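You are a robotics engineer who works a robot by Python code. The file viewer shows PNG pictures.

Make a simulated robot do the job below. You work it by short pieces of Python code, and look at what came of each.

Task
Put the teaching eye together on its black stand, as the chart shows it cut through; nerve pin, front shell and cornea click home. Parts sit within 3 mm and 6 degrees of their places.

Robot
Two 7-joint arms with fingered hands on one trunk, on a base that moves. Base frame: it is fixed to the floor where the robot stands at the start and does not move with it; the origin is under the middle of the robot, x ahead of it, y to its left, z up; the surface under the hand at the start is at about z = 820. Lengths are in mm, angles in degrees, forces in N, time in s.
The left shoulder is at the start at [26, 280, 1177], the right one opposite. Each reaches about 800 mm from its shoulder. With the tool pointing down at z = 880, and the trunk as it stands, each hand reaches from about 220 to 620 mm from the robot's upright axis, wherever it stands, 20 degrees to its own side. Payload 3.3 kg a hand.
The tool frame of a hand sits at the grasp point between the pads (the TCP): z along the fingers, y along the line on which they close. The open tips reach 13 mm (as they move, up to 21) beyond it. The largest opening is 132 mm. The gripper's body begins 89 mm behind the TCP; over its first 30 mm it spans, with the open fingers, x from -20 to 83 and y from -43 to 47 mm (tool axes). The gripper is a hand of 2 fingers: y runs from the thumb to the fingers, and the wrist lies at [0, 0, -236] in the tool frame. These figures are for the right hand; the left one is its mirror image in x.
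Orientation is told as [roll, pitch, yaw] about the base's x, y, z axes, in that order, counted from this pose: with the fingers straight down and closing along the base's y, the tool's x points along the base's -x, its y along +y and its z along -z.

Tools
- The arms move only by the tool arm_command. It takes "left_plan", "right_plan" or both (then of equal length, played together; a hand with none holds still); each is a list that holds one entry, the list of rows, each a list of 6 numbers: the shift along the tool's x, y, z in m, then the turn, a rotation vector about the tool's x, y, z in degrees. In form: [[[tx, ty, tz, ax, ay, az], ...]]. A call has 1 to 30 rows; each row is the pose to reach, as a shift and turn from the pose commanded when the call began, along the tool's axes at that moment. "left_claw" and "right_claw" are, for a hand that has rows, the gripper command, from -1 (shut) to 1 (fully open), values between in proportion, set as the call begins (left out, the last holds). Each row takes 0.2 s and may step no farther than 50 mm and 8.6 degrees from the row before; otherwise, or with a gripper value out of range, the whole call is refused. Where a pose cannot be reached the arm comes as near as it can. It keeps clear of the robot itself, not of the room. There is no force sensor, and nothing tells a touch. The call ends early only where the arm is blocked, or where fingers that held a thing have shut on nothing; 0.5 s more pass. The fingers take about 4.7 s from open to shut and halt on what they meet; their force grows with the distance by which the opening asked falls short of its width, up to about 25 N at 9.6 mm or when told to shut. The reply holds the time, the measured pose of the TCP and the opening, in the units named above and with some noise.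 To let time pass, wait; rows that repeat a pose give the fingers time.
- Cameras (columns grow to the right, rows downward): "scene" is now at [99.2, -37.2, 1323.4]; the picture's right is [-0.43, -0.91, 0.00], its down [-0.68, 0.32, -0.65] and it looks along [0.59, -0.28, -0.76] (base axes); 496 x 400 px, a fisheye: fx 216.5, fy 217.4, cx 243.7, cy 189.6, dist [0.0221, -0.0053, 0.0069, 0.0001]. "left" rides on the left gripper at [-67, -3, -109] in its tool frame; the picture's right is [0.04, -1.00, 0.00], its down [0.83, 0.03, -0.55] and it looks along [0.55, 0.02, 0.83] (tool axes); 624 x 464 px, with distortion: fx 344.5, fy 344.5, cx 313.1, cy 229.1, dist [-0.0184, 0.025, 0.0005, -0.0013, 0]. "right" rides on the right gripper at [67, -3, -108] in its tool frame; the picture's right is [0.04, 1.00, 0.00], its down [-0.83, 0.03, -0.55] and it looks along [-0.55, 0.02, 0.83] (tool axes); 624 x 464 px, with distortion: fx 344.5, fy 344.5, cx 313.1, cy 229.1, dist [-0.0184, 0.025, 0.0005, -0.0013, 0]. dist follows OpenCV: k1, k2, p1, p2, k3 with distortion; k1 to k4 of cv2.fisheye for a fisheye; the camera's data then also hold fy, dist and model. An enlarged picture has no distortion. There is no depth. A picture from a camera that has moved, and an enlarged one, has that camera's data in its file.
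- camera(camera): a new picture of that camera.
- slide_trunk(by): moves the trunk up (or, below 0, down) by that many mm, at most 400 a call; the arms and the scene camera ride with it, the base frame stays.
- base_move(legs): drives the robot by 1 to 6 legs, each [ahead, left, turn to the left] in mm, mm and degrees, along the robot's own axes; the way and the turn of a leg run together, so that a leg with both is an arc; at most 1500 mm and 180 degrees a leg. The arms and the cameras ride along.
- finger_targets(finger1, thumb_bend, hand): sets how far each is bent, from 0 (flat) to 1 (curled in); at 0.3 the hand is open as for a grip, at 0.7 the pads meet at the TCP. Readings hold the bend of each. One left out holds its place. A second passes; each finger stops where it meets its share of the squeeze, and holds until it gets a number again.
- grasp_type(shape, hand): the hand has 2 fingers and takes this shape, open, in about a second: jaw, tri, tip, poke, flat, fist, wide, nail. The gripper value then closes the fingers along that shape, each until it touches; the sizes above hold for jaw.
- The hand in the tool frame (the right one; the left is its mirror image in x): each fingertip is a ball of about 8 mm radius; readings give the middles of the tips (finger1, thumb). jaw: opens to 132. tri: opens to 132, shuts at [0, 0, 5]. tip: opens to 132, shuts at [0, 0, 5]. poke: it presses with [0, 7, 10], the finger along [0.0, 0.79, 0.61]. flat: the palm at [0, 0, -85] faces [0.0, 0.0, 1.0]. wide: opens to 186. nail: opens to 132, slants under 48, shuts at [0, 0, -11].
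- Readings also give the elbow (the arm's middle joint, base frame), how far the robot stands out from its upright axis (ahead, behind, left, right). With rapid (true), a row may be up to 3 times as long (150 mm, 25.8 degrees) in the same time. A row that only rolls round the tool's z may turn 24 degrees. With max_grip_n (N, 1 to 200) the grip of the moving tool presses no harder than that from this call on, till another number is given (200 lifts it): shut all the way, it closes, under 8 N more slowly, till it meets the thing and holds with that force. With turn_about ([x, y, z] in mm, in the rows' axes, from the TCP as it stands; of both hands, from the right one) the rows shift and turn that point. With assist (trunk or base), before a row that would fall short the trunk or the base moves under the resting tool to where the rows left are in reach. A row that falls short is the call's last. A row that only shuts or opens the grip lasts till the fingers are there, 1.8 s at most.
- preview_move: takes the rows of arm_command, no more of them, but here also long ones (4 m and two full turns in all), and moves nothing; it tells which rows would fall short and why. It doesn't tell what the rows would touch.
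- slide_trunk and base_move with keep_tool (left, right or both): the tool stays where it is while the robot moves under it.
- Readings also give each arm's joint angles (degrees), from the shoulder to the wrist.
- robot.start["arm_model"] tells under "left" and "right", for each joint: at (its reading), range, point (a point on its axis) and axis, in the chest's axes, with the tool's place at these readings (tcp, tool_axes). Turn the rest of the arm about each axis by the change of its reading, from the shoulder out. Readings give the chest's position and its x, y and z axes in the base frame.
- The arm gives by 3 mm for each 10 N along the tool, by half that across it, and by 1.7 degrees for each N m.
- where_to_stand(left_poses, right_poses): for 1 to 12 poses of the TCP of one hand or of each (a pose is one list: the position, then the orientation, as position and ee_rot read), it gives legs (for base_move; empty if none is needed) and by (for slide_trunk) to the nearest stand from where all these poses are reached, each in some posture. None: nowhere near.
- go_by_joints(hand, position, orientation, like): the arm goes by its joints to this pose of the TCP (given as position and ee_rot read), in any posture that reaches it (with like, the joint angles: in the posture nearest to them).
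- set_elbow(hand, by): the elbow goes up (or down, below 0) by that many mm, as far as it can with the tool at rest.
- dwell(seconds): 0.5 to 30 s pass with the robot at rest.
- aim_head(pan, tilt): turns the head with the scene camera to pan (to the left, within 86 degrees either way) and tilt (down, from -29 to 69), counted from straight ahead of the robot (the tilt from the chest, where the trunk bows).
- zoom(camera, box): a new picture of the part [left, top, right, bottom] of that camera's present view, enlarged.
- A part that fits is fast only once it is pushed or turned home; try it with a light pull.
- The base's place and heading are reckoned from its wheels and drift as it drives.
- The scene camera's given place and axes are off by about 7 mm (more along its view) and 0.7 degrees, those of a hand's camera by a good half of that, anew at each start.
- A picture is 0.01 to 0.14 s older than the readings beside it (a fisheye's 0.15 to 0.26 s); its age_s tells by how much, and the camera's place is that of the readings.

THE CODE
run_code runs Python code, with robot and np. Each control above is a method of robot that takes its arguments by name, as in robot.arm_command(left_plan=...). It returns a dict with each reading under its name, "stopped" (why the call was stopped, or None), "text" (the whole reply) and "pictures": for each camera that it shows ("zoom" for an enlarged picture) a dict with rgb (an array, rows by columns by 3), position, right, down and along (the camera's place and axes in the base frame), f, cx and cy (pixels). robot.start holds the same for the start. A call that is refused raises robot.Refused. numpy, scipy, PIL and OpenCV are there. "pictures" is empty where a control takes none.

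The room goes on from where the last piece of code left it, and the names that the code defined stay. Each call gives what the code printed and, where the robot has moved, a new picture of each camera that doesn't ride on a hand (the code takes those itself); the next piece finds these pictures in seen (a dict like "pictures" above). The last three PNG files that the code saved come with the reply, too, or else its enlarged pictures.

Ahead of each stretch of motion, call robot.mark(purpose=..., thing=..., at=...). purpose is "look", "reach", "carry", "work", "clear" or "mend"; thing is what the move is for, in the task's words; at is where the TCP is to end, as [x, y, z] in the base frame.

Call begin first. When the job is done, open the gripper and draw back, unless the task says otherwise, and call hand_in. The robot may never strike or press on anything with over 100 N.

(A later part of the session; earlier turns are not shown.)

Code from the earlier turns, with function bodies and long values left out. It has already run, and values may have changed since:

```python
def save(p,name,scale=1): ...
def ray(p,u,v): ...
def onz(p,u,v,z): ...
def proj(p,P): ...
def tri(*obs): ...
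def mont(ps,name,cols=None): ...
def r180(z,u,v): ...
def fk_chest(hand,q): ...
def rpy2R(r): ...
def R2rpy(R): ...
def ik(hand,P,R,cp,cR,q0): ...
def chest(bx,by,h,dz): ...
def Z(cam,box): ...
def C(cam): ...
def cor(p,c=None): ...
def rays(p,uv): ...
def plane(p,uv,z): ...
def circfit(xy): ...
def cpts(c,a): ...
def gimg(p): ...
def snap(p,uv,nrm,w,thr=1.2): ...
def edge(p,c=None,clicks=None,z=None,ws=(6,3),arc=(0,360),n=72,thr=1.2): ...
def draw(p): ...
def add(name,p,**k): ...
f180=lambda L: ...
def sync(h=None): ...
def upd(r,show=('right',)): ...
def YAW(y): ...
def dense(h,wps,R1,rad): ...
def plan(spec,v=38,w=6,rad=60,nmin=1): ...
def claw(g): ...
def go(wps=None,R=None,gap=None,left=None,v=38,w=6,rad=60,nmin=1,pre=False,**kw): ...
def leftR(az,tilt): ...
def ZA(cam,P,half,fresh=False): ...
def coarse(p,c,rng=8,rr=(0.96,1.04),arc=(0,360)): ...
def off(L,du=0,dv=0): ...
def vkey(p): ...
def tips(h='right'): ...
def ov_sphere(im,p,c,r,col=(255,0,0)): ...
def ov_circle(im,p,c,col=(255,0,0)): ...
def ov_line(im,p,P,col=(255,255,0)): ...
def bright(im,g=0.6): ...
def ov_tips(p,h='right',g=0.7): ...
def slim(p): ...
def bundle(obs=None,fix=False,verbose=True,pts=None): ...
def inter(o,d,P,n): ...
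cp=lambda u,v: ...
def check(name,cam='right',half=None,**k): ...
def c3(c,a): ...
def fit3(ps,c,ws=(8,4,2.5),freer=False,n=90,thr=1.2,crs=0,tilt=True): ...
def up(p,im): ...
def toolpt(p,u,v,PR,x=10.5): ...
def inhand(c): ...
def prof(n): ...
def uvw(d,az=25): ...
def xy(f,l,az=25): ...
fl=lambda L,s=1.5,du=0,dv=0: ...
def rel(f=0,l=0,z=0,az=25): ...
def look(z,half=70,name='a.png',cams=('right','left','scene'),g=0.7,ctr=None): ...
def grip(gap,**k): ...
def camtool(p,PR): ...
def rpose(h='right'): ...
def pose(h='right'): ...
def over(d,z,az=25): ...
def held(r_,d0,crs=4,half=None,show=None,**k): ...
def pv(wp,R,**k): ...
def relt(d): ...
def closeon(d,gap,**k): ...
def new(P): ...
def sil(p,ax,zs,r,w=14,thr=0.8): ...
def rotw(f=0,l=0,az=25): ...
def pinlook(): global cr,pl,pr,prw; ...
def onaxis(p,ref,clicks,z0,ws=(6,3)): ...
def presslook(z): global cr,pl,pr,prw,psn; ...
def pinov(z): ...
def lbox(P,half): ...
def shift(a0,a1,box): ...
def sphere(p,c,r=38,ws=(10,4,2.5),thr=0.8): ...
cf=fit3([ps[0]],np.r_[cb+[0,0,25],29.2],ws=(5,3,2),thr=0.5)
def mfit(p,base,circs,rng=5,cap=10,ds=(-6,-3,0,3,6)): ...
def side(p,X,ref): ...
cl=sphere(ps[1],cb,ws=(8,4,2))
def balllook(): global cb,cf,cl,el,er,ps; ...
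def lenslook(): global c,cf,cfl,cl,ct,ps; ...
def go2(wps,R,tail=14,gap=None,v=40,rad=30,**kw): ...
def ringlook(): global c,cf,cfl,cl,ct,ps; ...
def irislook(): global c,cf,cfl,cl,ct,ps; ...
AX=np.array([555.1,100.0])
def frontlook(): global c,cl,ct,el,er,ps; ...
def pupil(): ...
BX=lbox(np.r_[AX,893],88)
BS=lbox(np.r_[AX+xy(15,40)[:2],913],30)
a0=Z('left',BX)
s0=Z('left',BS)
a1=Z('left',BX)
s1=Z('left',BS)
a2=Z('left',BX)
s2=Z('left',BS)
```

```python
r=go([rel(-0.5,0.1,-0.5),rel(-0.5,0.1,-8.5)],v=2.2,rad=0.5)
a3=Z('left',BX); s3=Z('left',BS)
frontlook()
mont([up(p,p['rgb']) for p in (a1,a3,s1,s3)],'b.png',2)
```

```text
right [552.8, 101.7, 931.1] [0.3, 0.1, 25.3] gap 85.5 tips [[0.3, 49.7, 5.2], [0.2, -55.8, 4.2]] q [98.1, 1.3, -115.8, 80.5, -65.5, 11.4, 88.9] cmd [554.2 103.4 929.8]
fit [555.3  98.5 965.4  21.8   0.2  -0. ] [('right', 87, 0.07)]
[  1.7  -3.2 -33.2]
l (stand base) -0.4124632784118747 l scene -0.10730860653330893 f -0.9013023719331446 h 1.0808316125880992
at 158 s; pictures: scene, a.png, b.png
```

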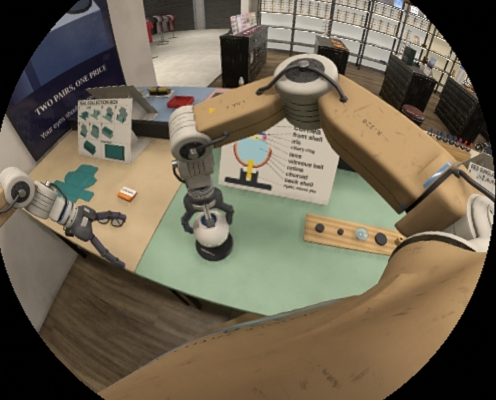

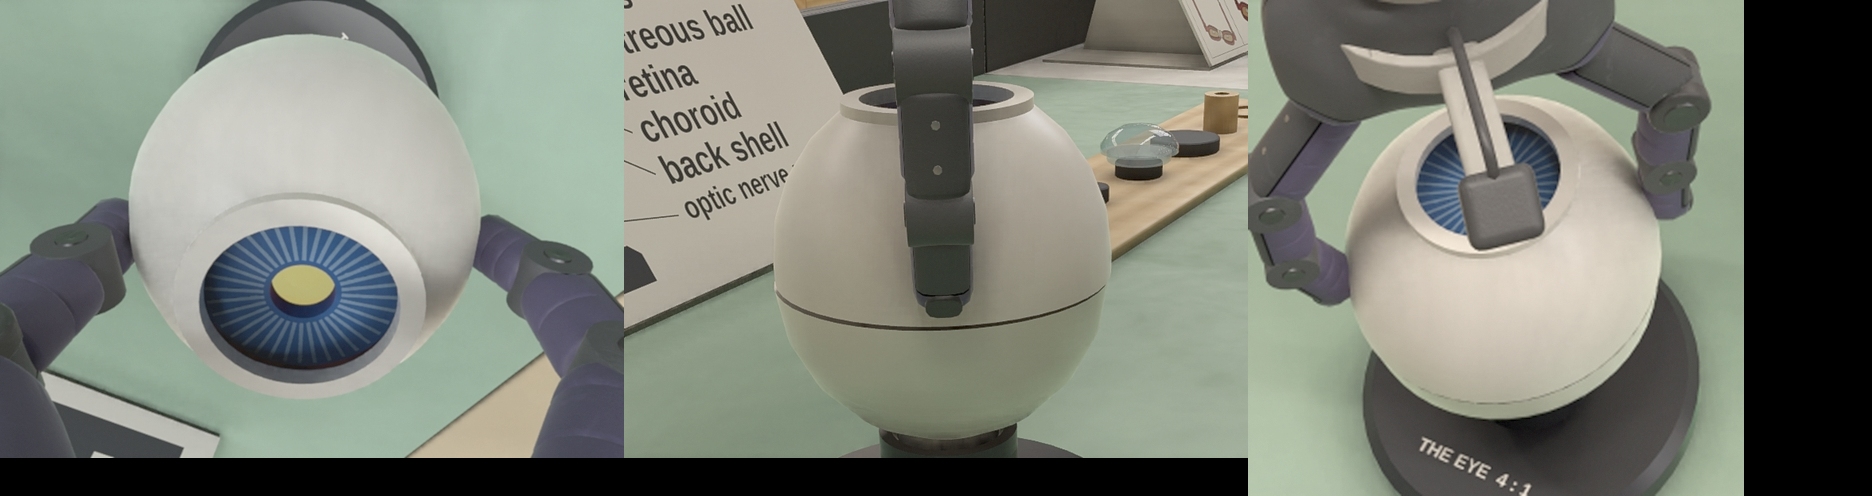

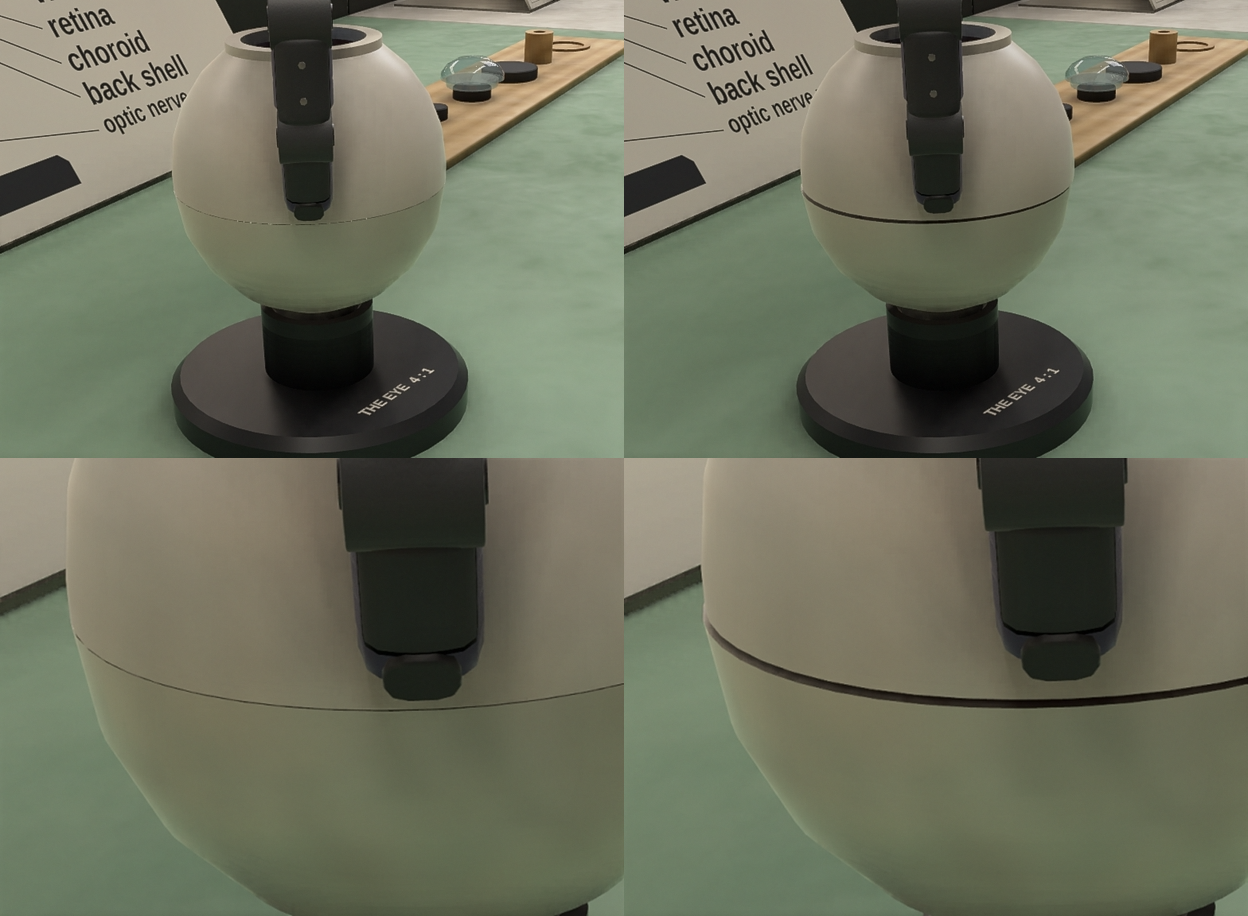

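```python
r=go([rel(0.3,0,-12.5)],v=2.5)
a4=Z('left',BX); s4=Z('left',BS)
frontlook()
mont([up(p,p['rgb']) for p in (a1,a4,s1,s4)],'b.png',2)
```

```text
right [554.7, 103.3, 928.1] [-0.1, -0.2, 25.2] gap 84.4 tips [[0.1, 50.6, 3.9], [0.1, -56.4, 3.4]] q [97.4, 0.6, -116.3, 78.9, -65.4, 11.3, 88.2] cmd [554.5 103.5 917.3]
fit [554.7  98.5 965.6  21.8  -0.1   0.2] [('right', 88, 0.08)]
[  1.6  -4.3 -35.8]
l (stand base) -0.7515923884439697 l scene 0.2045213529512024 f -0.22090188457007473 h -0.28082322463205855
at 161 s; pictures: scene, a.png, b.png
```

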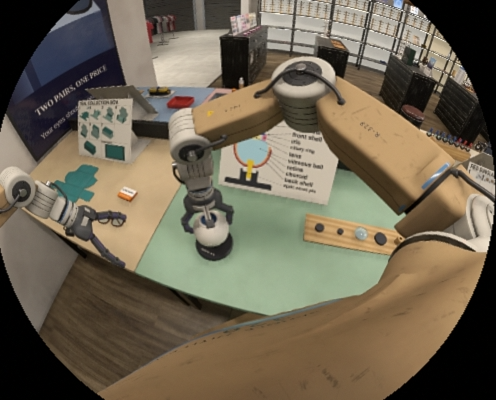

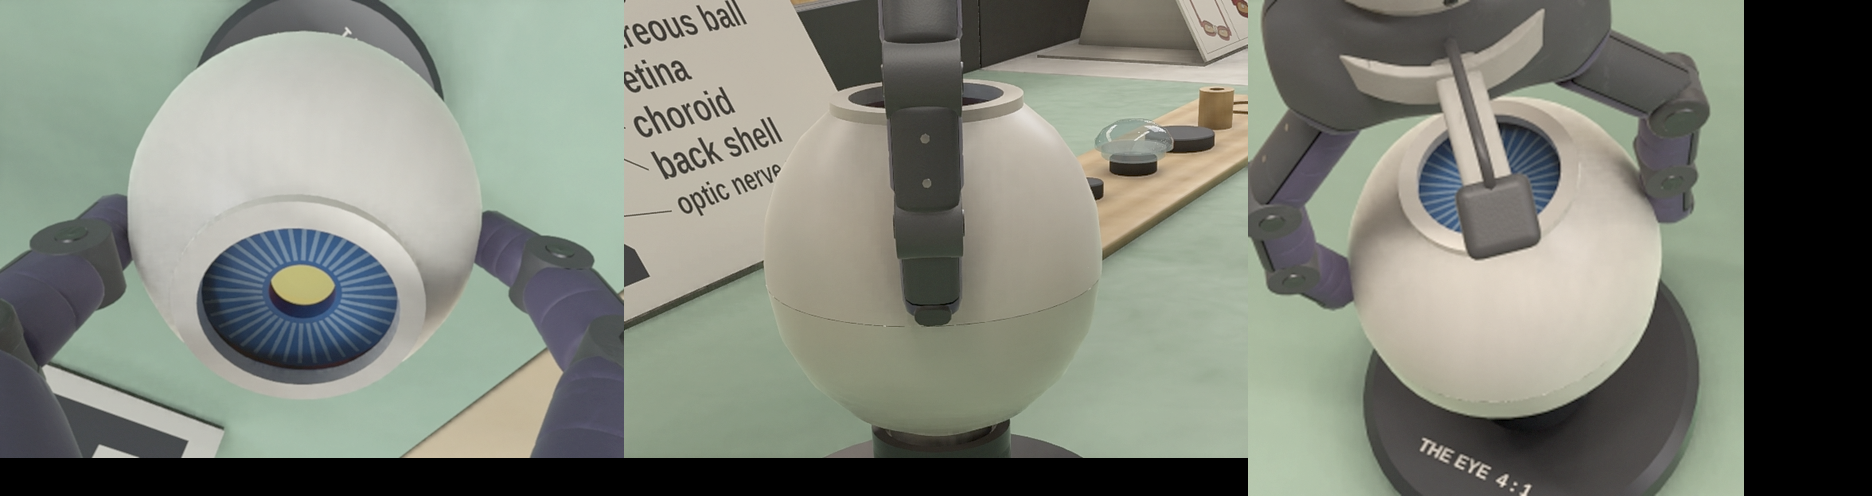

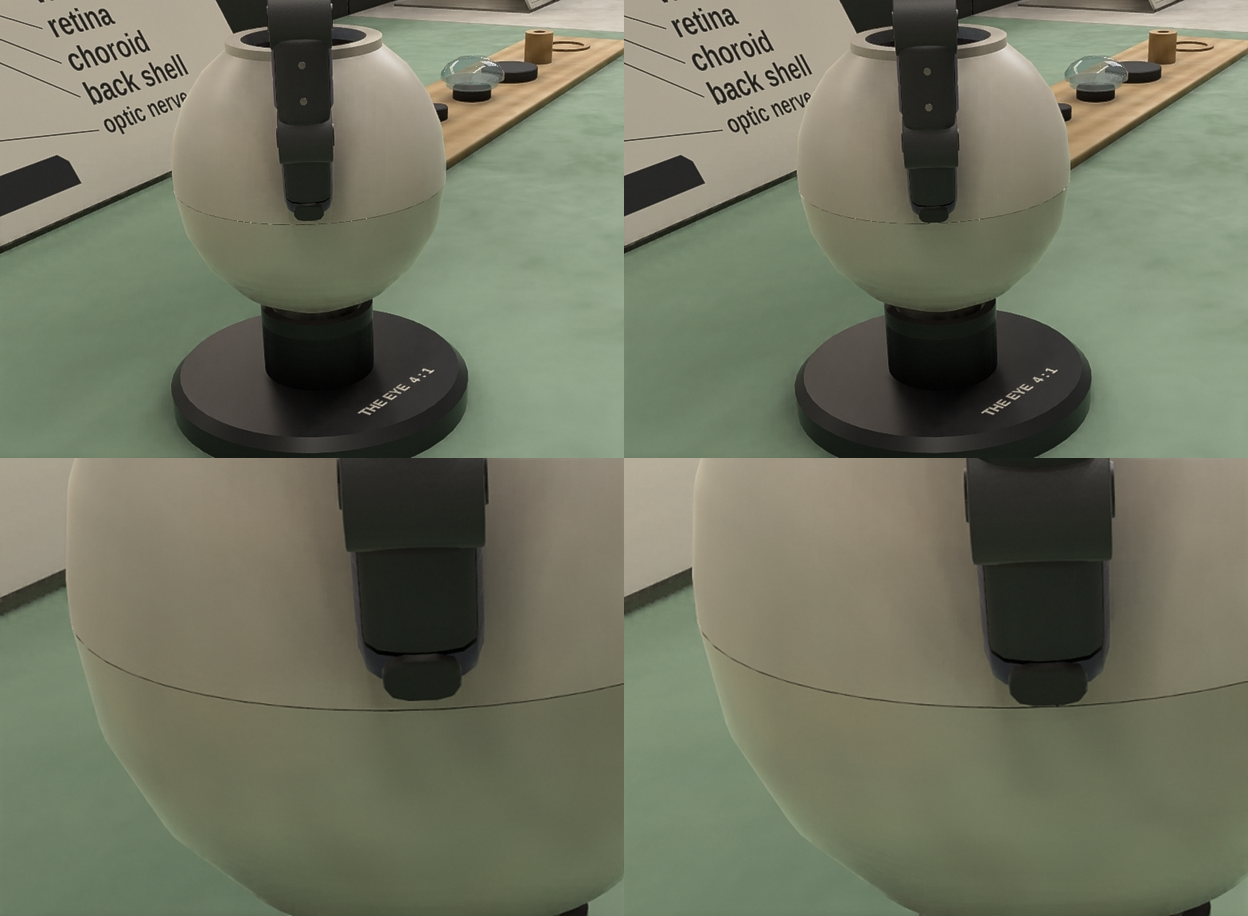

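```python
robot.mark(purpose='work',thing='front shell',at=[554.5,103.5,932])
r=go([rel(0,0,12.7)],v=3)
def seam(prev):
    a=Z('left',BX); s=Z('left',BS)
    print('top',shift(a4,a,(215,15,262,75)),'bowl bottom',shift(a4,a,(225,265,262,305)),'stand',shift(a4,a,(350,350,470,430)),'bg',shift(a4,a,(480,10,600,90)),'seam',shift(s4,s,(60,150,300,270)))
    held(21.75,[1.7,-3.8,-34],crs=2)
    mont([up(p,p['rgb']) for p in (prev[0],a,prev[1],s)],'b.png',2); return a,s
k5=seam((a4,s4))
```

```text
right [554.7, 103.8, 930.3] [0.1, -0.1, 25.2] gap 84.7 tips [[0.1, 50.6, 3.9], [0.1, -56.4, 3.4]] q [97.7, 1.0, -115.7, 79.9, -65.8, 11.3, 88.6] cmd [554.5 103.5 930. ]
top [1.4 0.3] bowl bottom [ 1.8 -0.1] stand [2.1 0.3] bg [0.7 0.1] seam [6.6 0.7]
fit [554.4  99.2 965.6  21.8  -0.    0.1] [('right', 89, 0.1)]
in hand [  1.7  -3.5 -33.9]
at 162 s; pictures: scene, b.png
```

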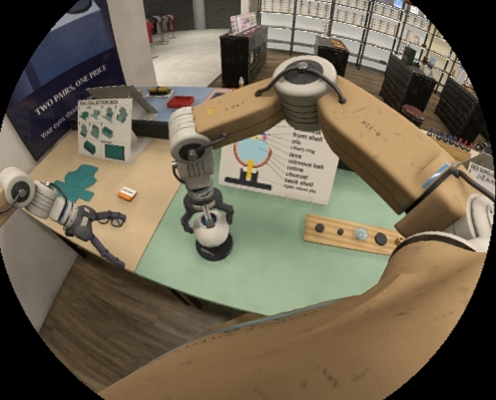

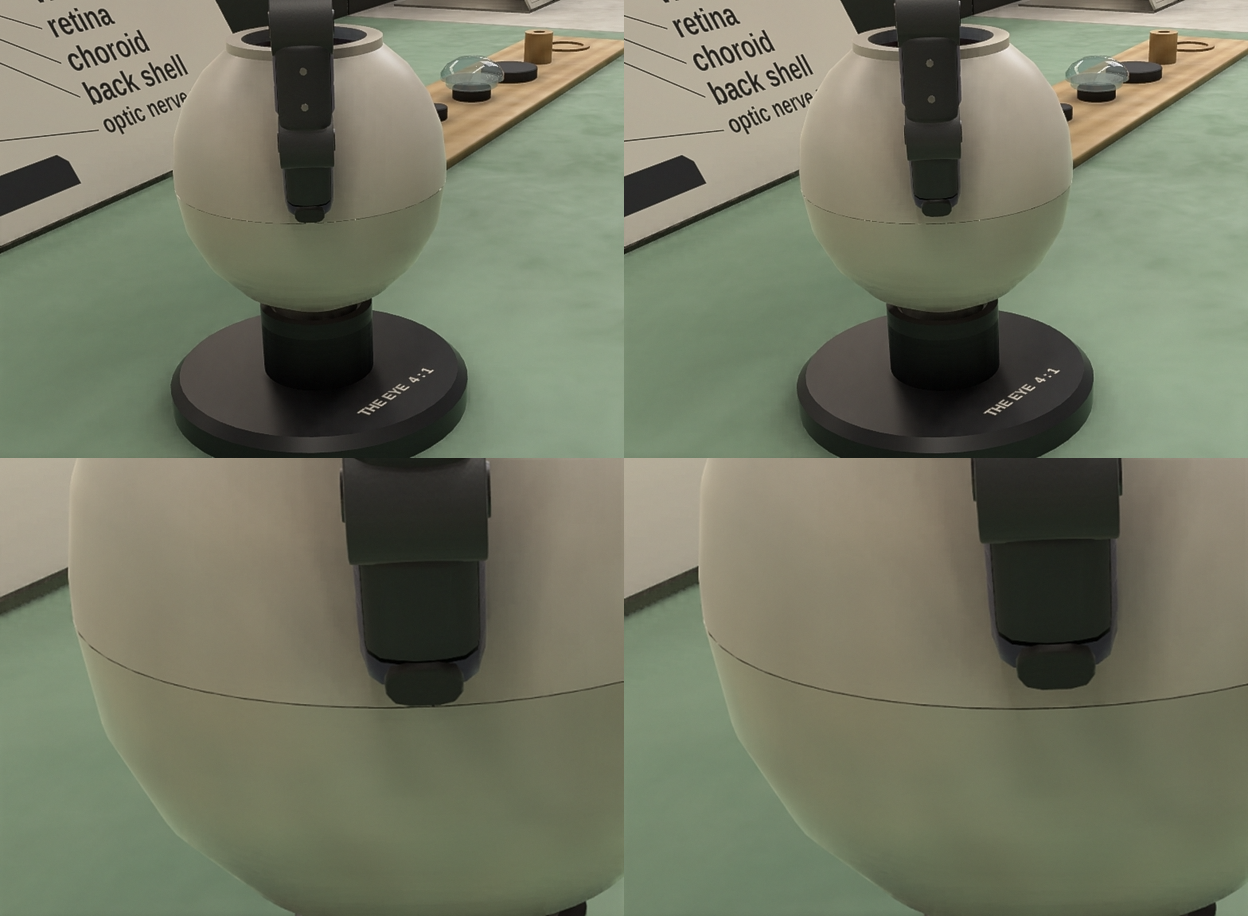

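```python
r=go([rel(0,0,1.7)],nmin=3)
k6=seam(k5)
```

```text
right [555.2, 103.6, 930.8] [0.1, -0.1, 25.2] gap 84.6 tips [[-0.1, 50.0, 5.4], [-0.1, -56.5, 3.8]] q [97.8, 1.1, -115.6, 80.0, -65.9, 11.3, 88.6] cmd [554.5 103.5 931.7]
top [ 0.9 -1. ] bowl bottom [ 2.  -0.8] stand [ 2.2 -0.2] bg [ 0.9 -0.1] seam [ 3.5 -3.2]
fit [557.2  98.8 964.1  21.8  -0.2   0.1] [('right', 88, 0.12)]
in hand [  1.7  -3.5 -33.5]
at 165 s; pictures: scene, b.png
```

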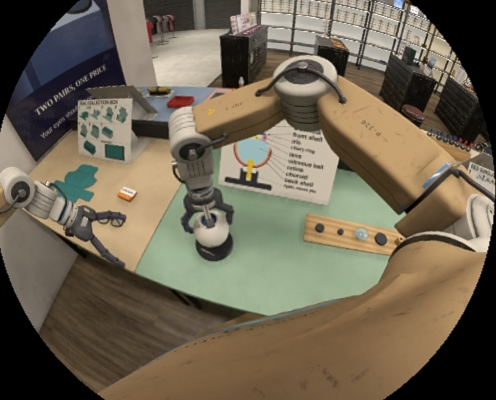

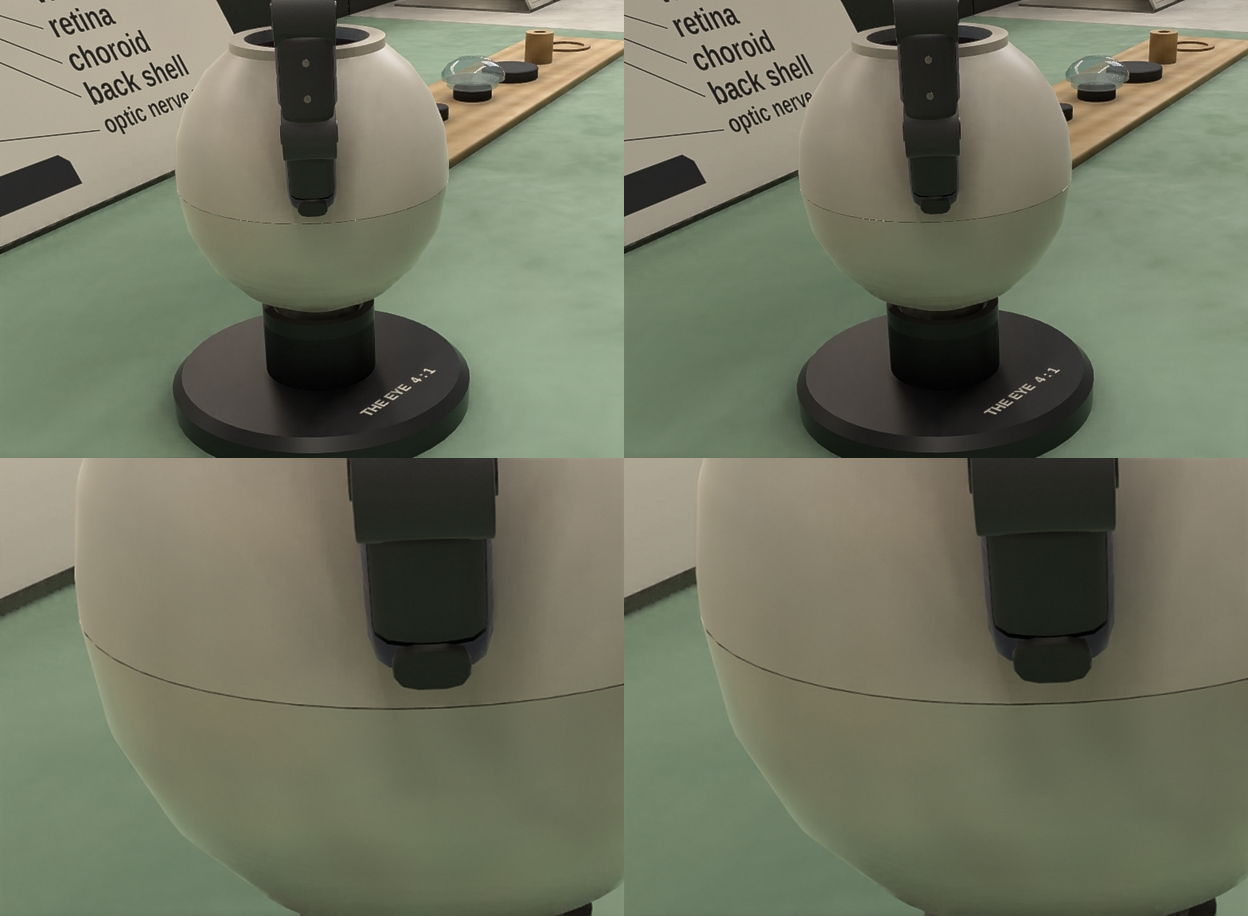

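```python
robot.mark(purpose='clear',thing='front shell',at=[554.5,103.5,995])
closeon([0,0,2.0],120,n=6,max_grip_n=8)
a7=Z('left',BX); s7=Z('left',BS); print('seam',shift(s4,s7,(60,150,300,270)))
COR=np.array([635.5,-386.5,838.3]); CM=[(0,20.5,1),(6,26),(10,26)]
pp=[ZA('left',COR+[0,0,8],35),ZA('scene',COR,42)]
for p in pp: print(mfit(p,COR,CM,ds=(0,)))
mont([up(p,p['rgb']) for p in (a7,s7)]+[up(p,draw(p)) for p in pp],'b.png',2)
```

```text
right [554.2, 102.6, 929.9] [0.1, -0.1, 25.2] gap 120.5 tips [[0.2, 68.1, 5.8], [0.5, -69.5, 4.3]] q [97.7, 1.2, -115.6, 80.0, -65.9, 11.2, 88.6] cmd [554.5 103.5 929.7]
seam [ 4.3 -0.6]
[ 636.  -386.8  839.2]
[ 636.8 -386.3  839.5]
at 166 s; pictures: scene, b.png
```

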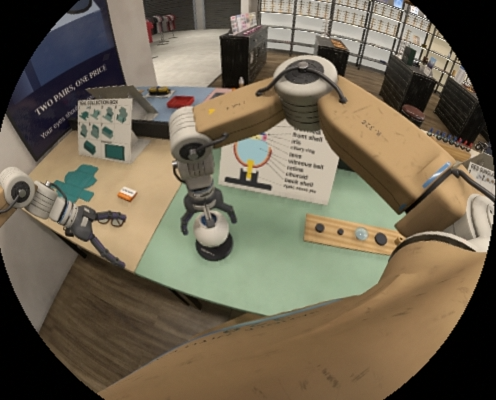

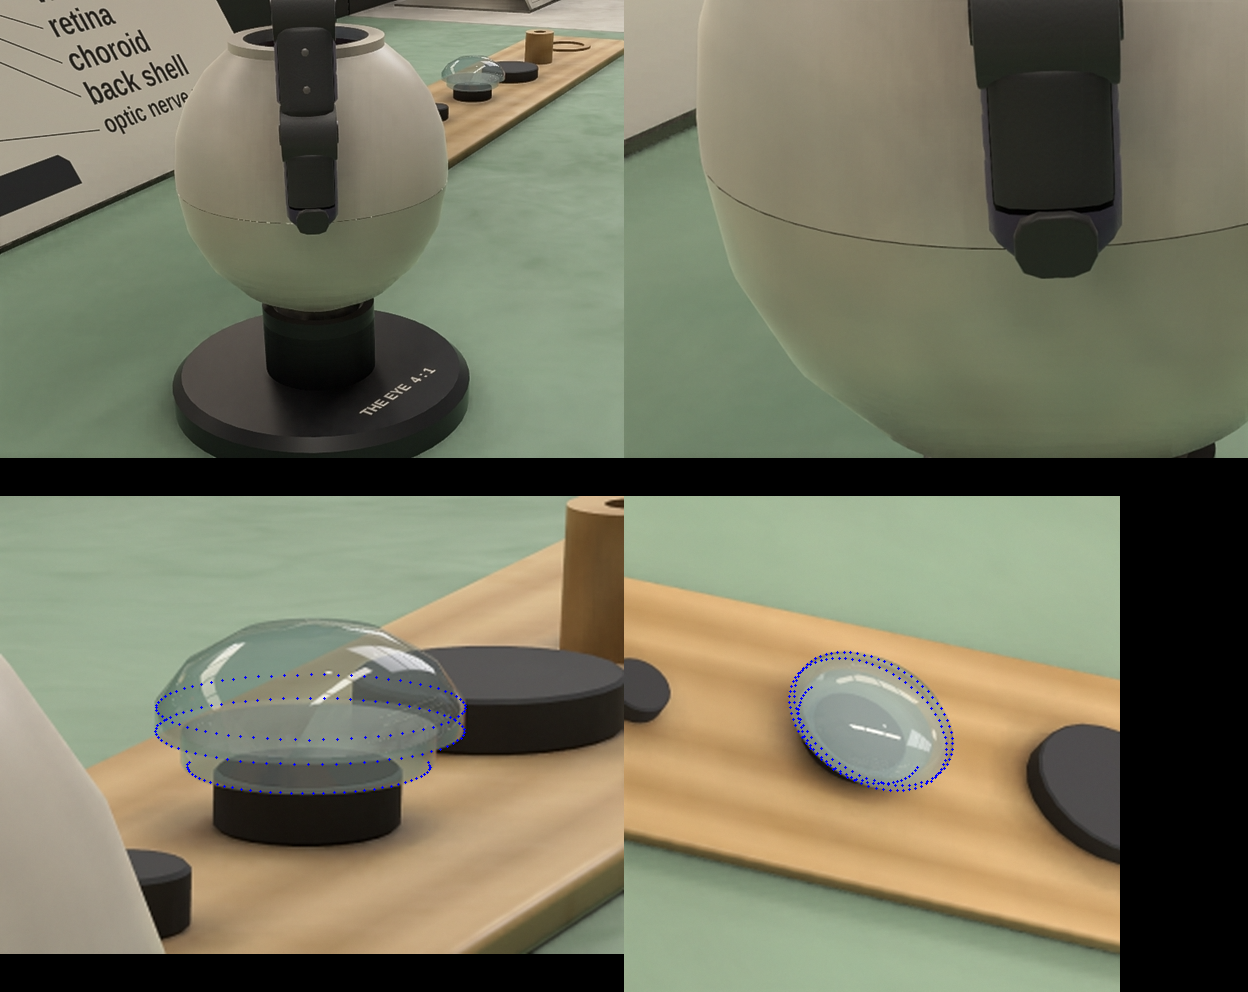

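```python
COR=np.array([635.8,-386.3,838.4]); G=COR+[0,0,14.8]+xy(-0.3,1.5)
robot.mark(purpose='reach',thing='cornea',at=[float(x) for x in G])
r=go2([rel(z=82),[590,-50,1000],[620,-260,925],G+[0,0,52],G],YAW(25),rad=25,gap=68,v=42)
CM=[(0,20.6,1),(6,26),(10.5,26)]
ps=look(848,40,ctr=COR)
c=mfit(ps[0],COR,CM,ds=(-4,-3,-2,-1,0,1,2,3,4),rng=4); print(c,inhand(c))
mont([draw(ps[0]),up(ps[1],ov_tips(ps[1]))],'b.png')
```

```text
right [637.3, -385.3, 853.0] [0.1, -0.1, 25.2] gap 68.2 tips [[0.3, 42.4, 4.7], [0.3, -43.2, 5.1]] q [93.4, 92.3, -126.5, 106.0, -57.3, -8.9, 20.1] cmd [ 634.9 -385.1  853.2]
[ 636.1 -386.9  839.6] [ 0.9 -0.8 13.7]
at 172 s; pictures: scene, a.png, b.png
```

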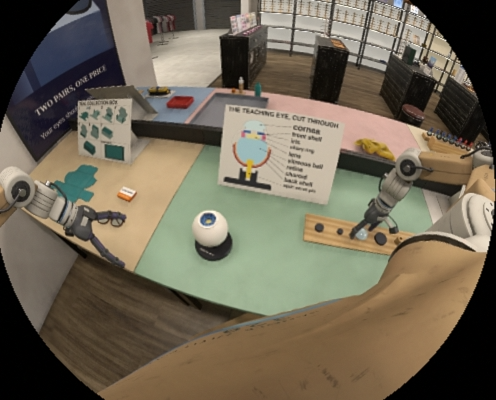

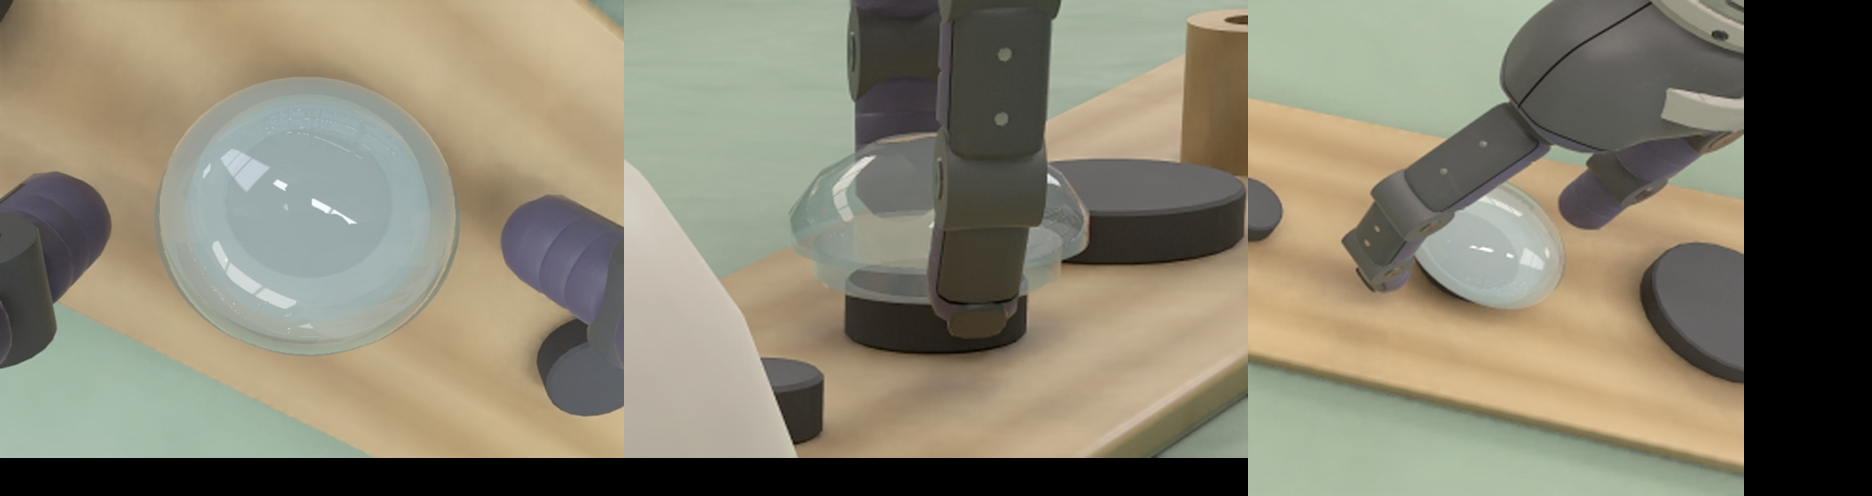

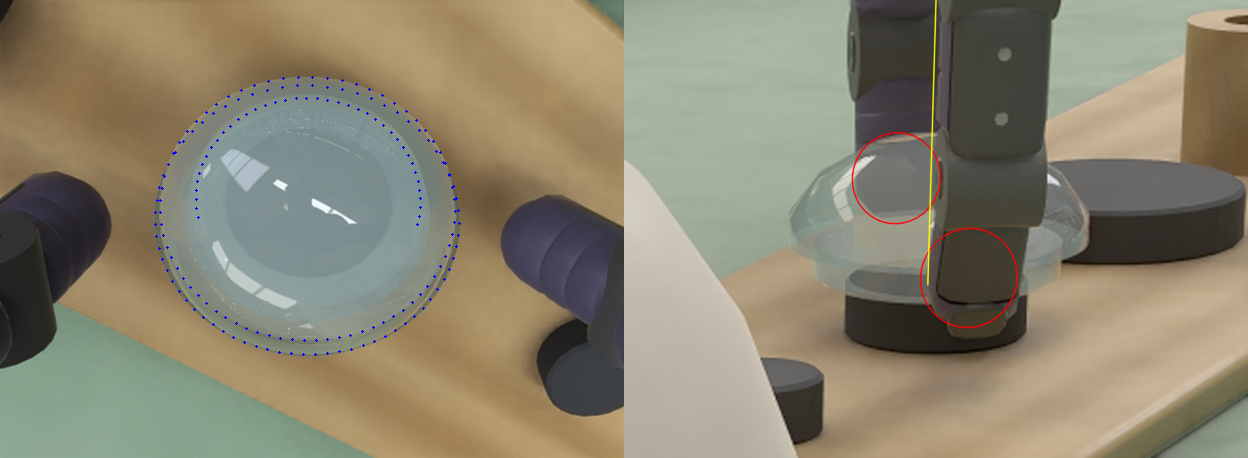

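```python
closeon([0.5,0.2,-0.5],47,n=4)
ps=look(848,40,ctr=COR)
P,R=pose()
c=mfit(ps[0],P+R@[0.4,-1,14.2],CM,ds=(-4,-3,-2,-1,0,1,2,3,4),rng=4); print(c,inhand(c))
```

```text
right [636.9, -385.3, 853.5] [0.2, -0.1, 25.2] gap 47.7 tips [[-0.2, 32.4, 5.8], [0.4, -33.4, 5.2]] q [93.4, 92.4, -126.4, 106.2, -57.4, -8.9, 20.1] cmd [ 634.4 -385.1  853.7]
[ 635.2 -387.6  839.8] [ 0.9 -0.6 13.3]
at 173 s; pictures: scene, a.png
```

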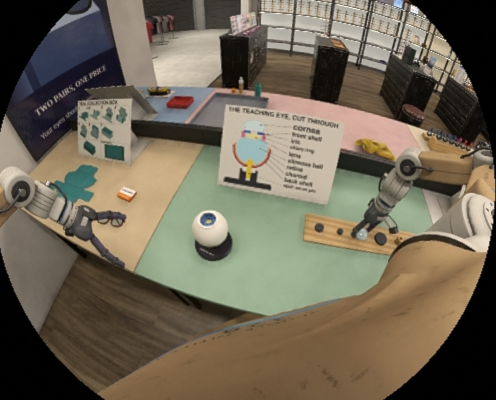

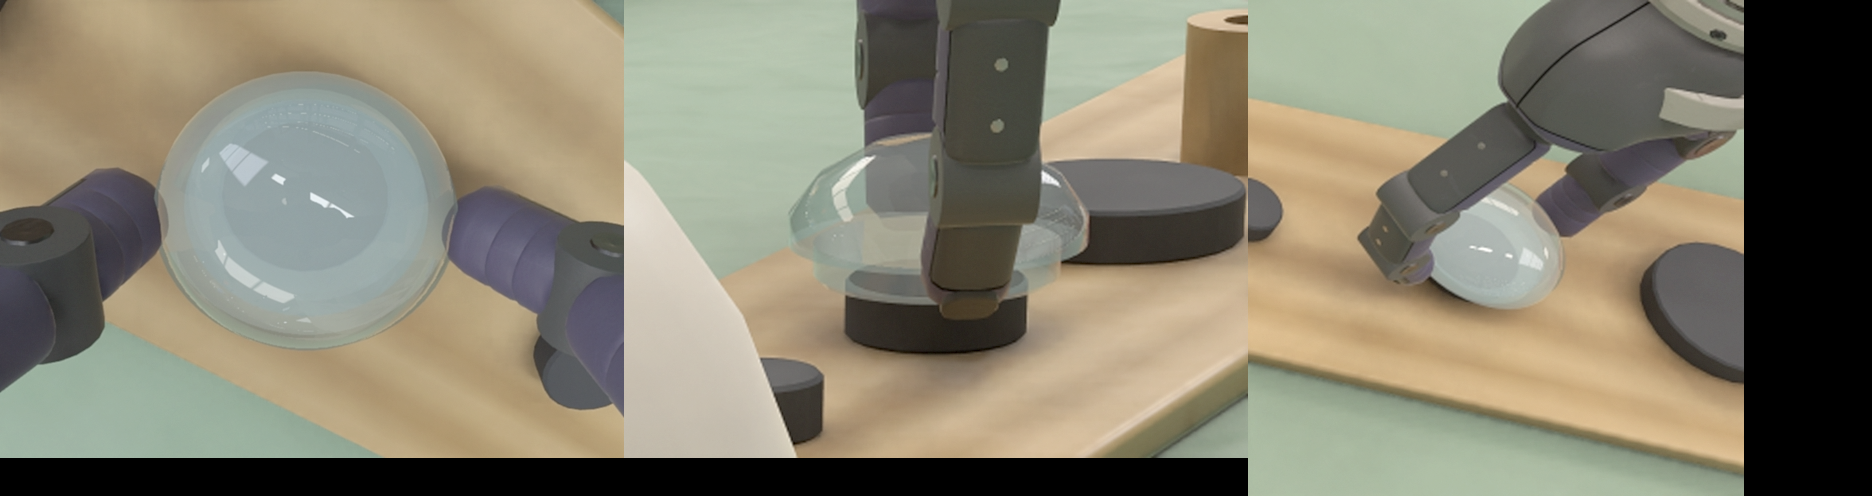

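```python
d=np.array([0.7,-0.6,13.8]); AX=np.array([555.1,100.4])
robot.mark(purpose='carry',thing='cornea',at=[float(x) for x in over(d,975)])
r=go2([rel(z=50),[615,-250,930],[585,-40,1010],over(d,1018),over(d,983)],YAW(25),v=38)
def corlook():
    global ps,c,cl,cf,cfl
    P,R=pose(); ps=look(968,36)
    c=mfit(ps[0],P+R@d,CM,ds=(-2,-1,0,1,2),rng=2.5); print(inhand(c))
    cf=mfit(ps[0],np.r_[AX,964.5],[(0,21.75),(0,27.5)],ds=(-3,-2,-1,0,1,2,3),rng=3.5)
    cfl=mfit(ps[1],np.r_[AX,963.6],[(0,21.75),(0,27.5),(-3.3,27.5,1)],ds=(0,),rng=2.5)
    cl=mfit(ps[1],np.r_[AX,c[2]-0.7],CM,ds=(0,),rng=2.5)
    print('l',side(ps[0],c,cf[:3]),'f',side(ps[1],cl,cfl[:3]),uvw(c[:2]-cf[:2]),'plug over collar',c[2]-cf[2],cl[2]-cfl[2])
    mont([up(p,draw(p)) for p in ps[:2]],'b.png')
corlook()
```

```text
right [555.1, 100.4, 982.9] [0.1, -0.1, 25.2] gap 47.3 tips [[0.1, 30.9, 4.7], [0.4, -33.4, 5.2]] q [106.1, 2.4, -114.8, 84.8, -67.1, 17.5, 91.5] cmd [555.5 101.2 983. ]
[ 2.2 -1.1 12.4]
l 0.3588601050235473 f -0.07599012408294617 [-1.2  0.4] plug over collar 6.485512260951964 5.601424848822944
at 179 s; pictures: scene, a.png, b.png
```

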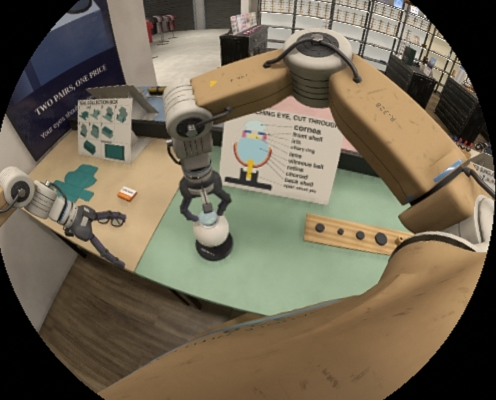

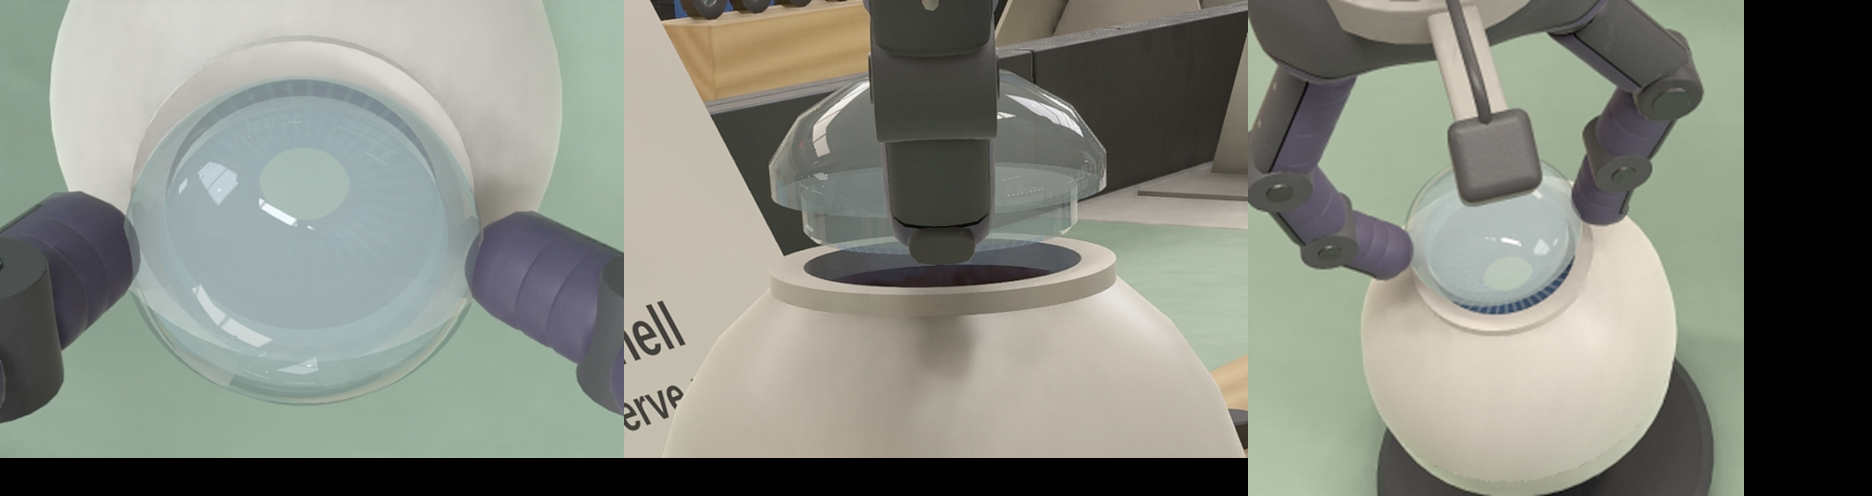

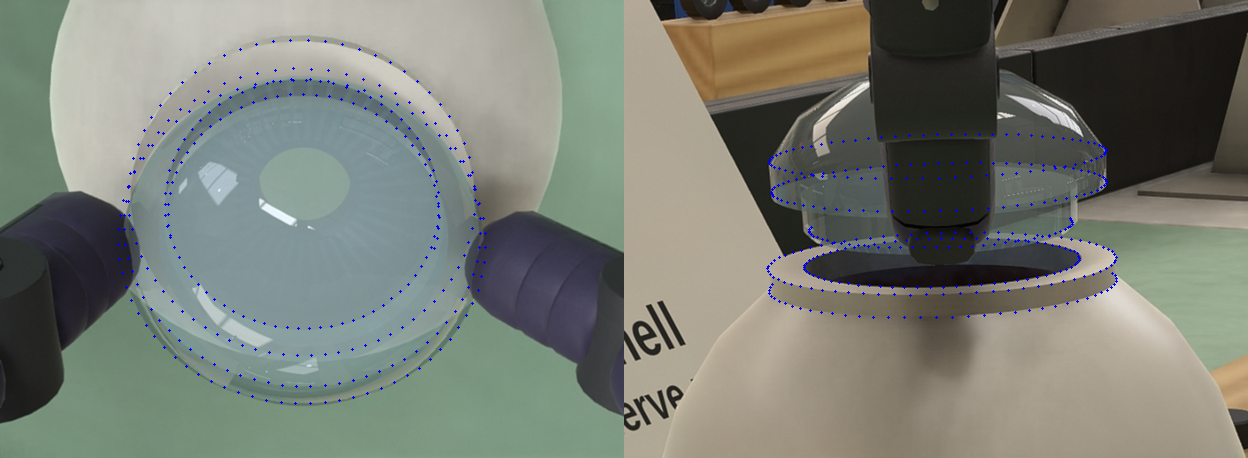

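```python
r=go([rel(0,-0.15,-8.0)],v=2.2)
corlook()
```

```text
right [556.1, 100.2, 974.7] [0.1, -0.1, 25.2] gap 48.1 tips [[0.6, 32.6, 4.5], [0.4, -33.4, 5.2]] q [105.2, 2.3, -115.3, 84.3, -66.6, 16.8, 91.2] cmd [555.5 101.1 975. ]
[ 1.7 -0.8 13.3]
l 0.034916886680329905 f 0.7617377351340682 [-0.4  0. ] plug over collar -0.8753658633868326 -0.3608456311445707
at 180 s; pictures: scene, a.png, b.png
```

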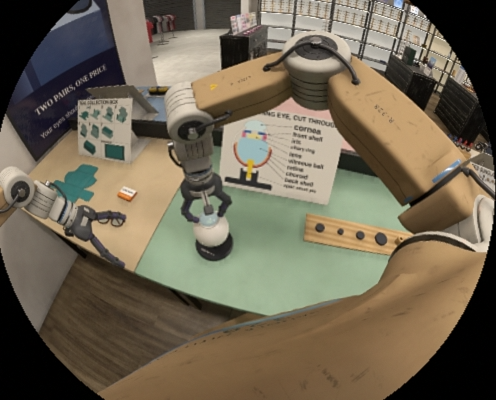

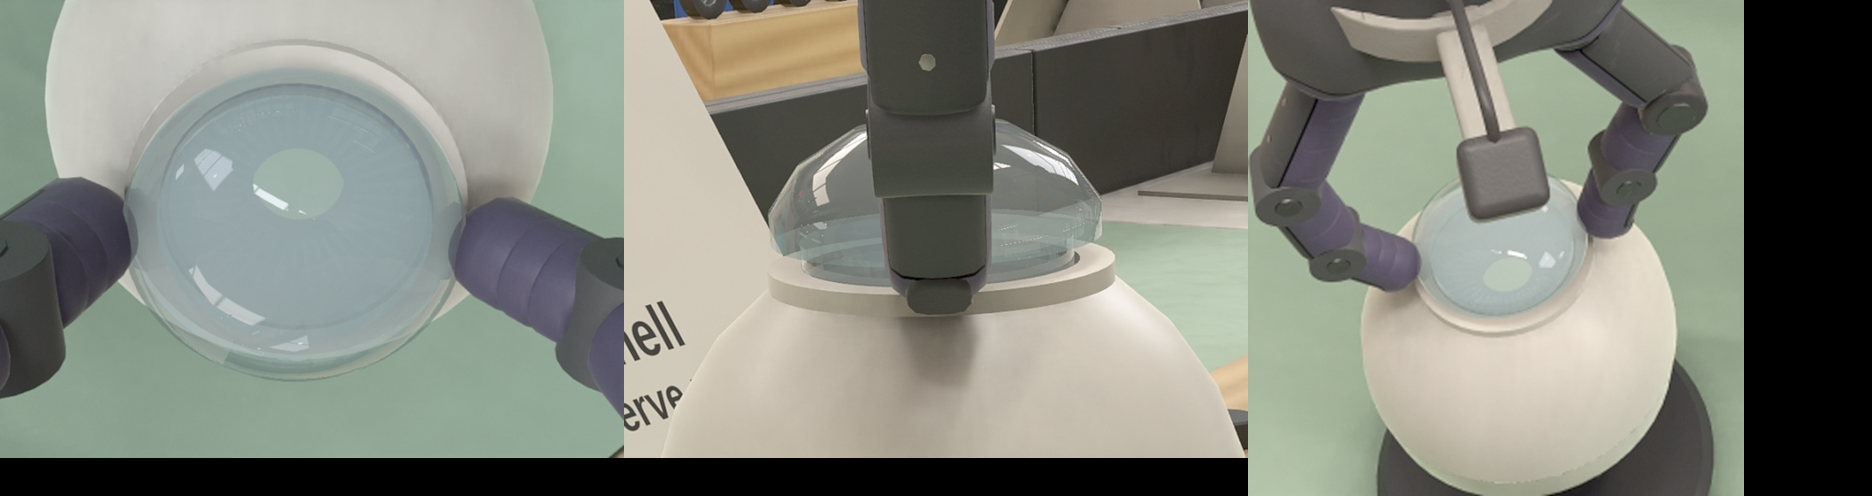

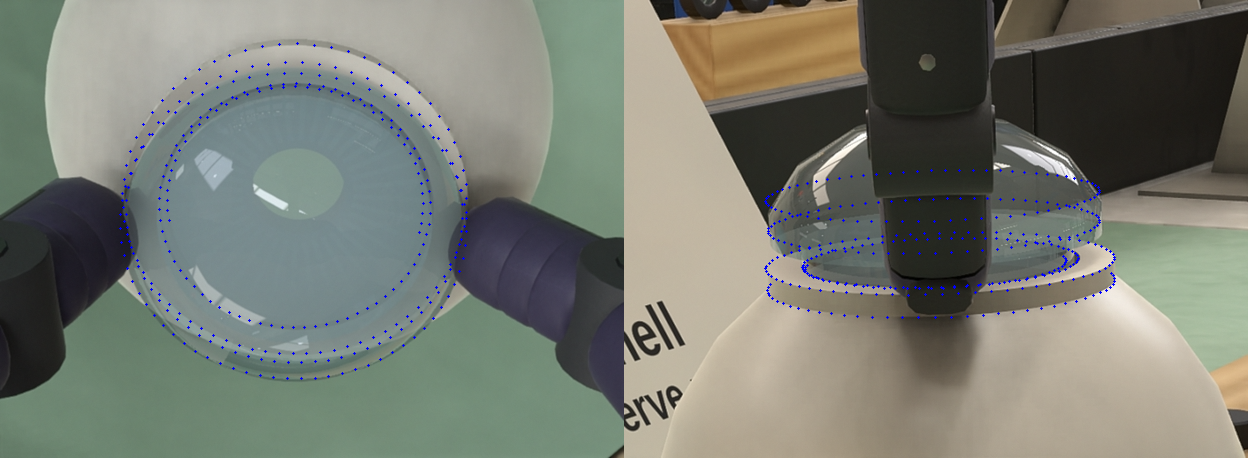

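```python
closeon([0.4,0,0.3],70,n=2)
BC_=lbox(np.r_[AX,968],27); c0=Z('left',BC_)
ps=look(968,36); save(up(c0,bright(c0['rgb'],0.8)),'b.png',1.5)
```

```text
right [555.7, 100.2, 974.7] [0.1, -0.1, 25.2] gap 70.1 tips [[-0.1, 42.5, 4.9], [-0.2, -44.5, 5.2]] q [105.1, 2.3, -115.2, 84.5, -66.6, 16.6, 91.4] cmd [555.2 100.9 974.7]
at 184 s; pictures: scene, a.png, b.png
```

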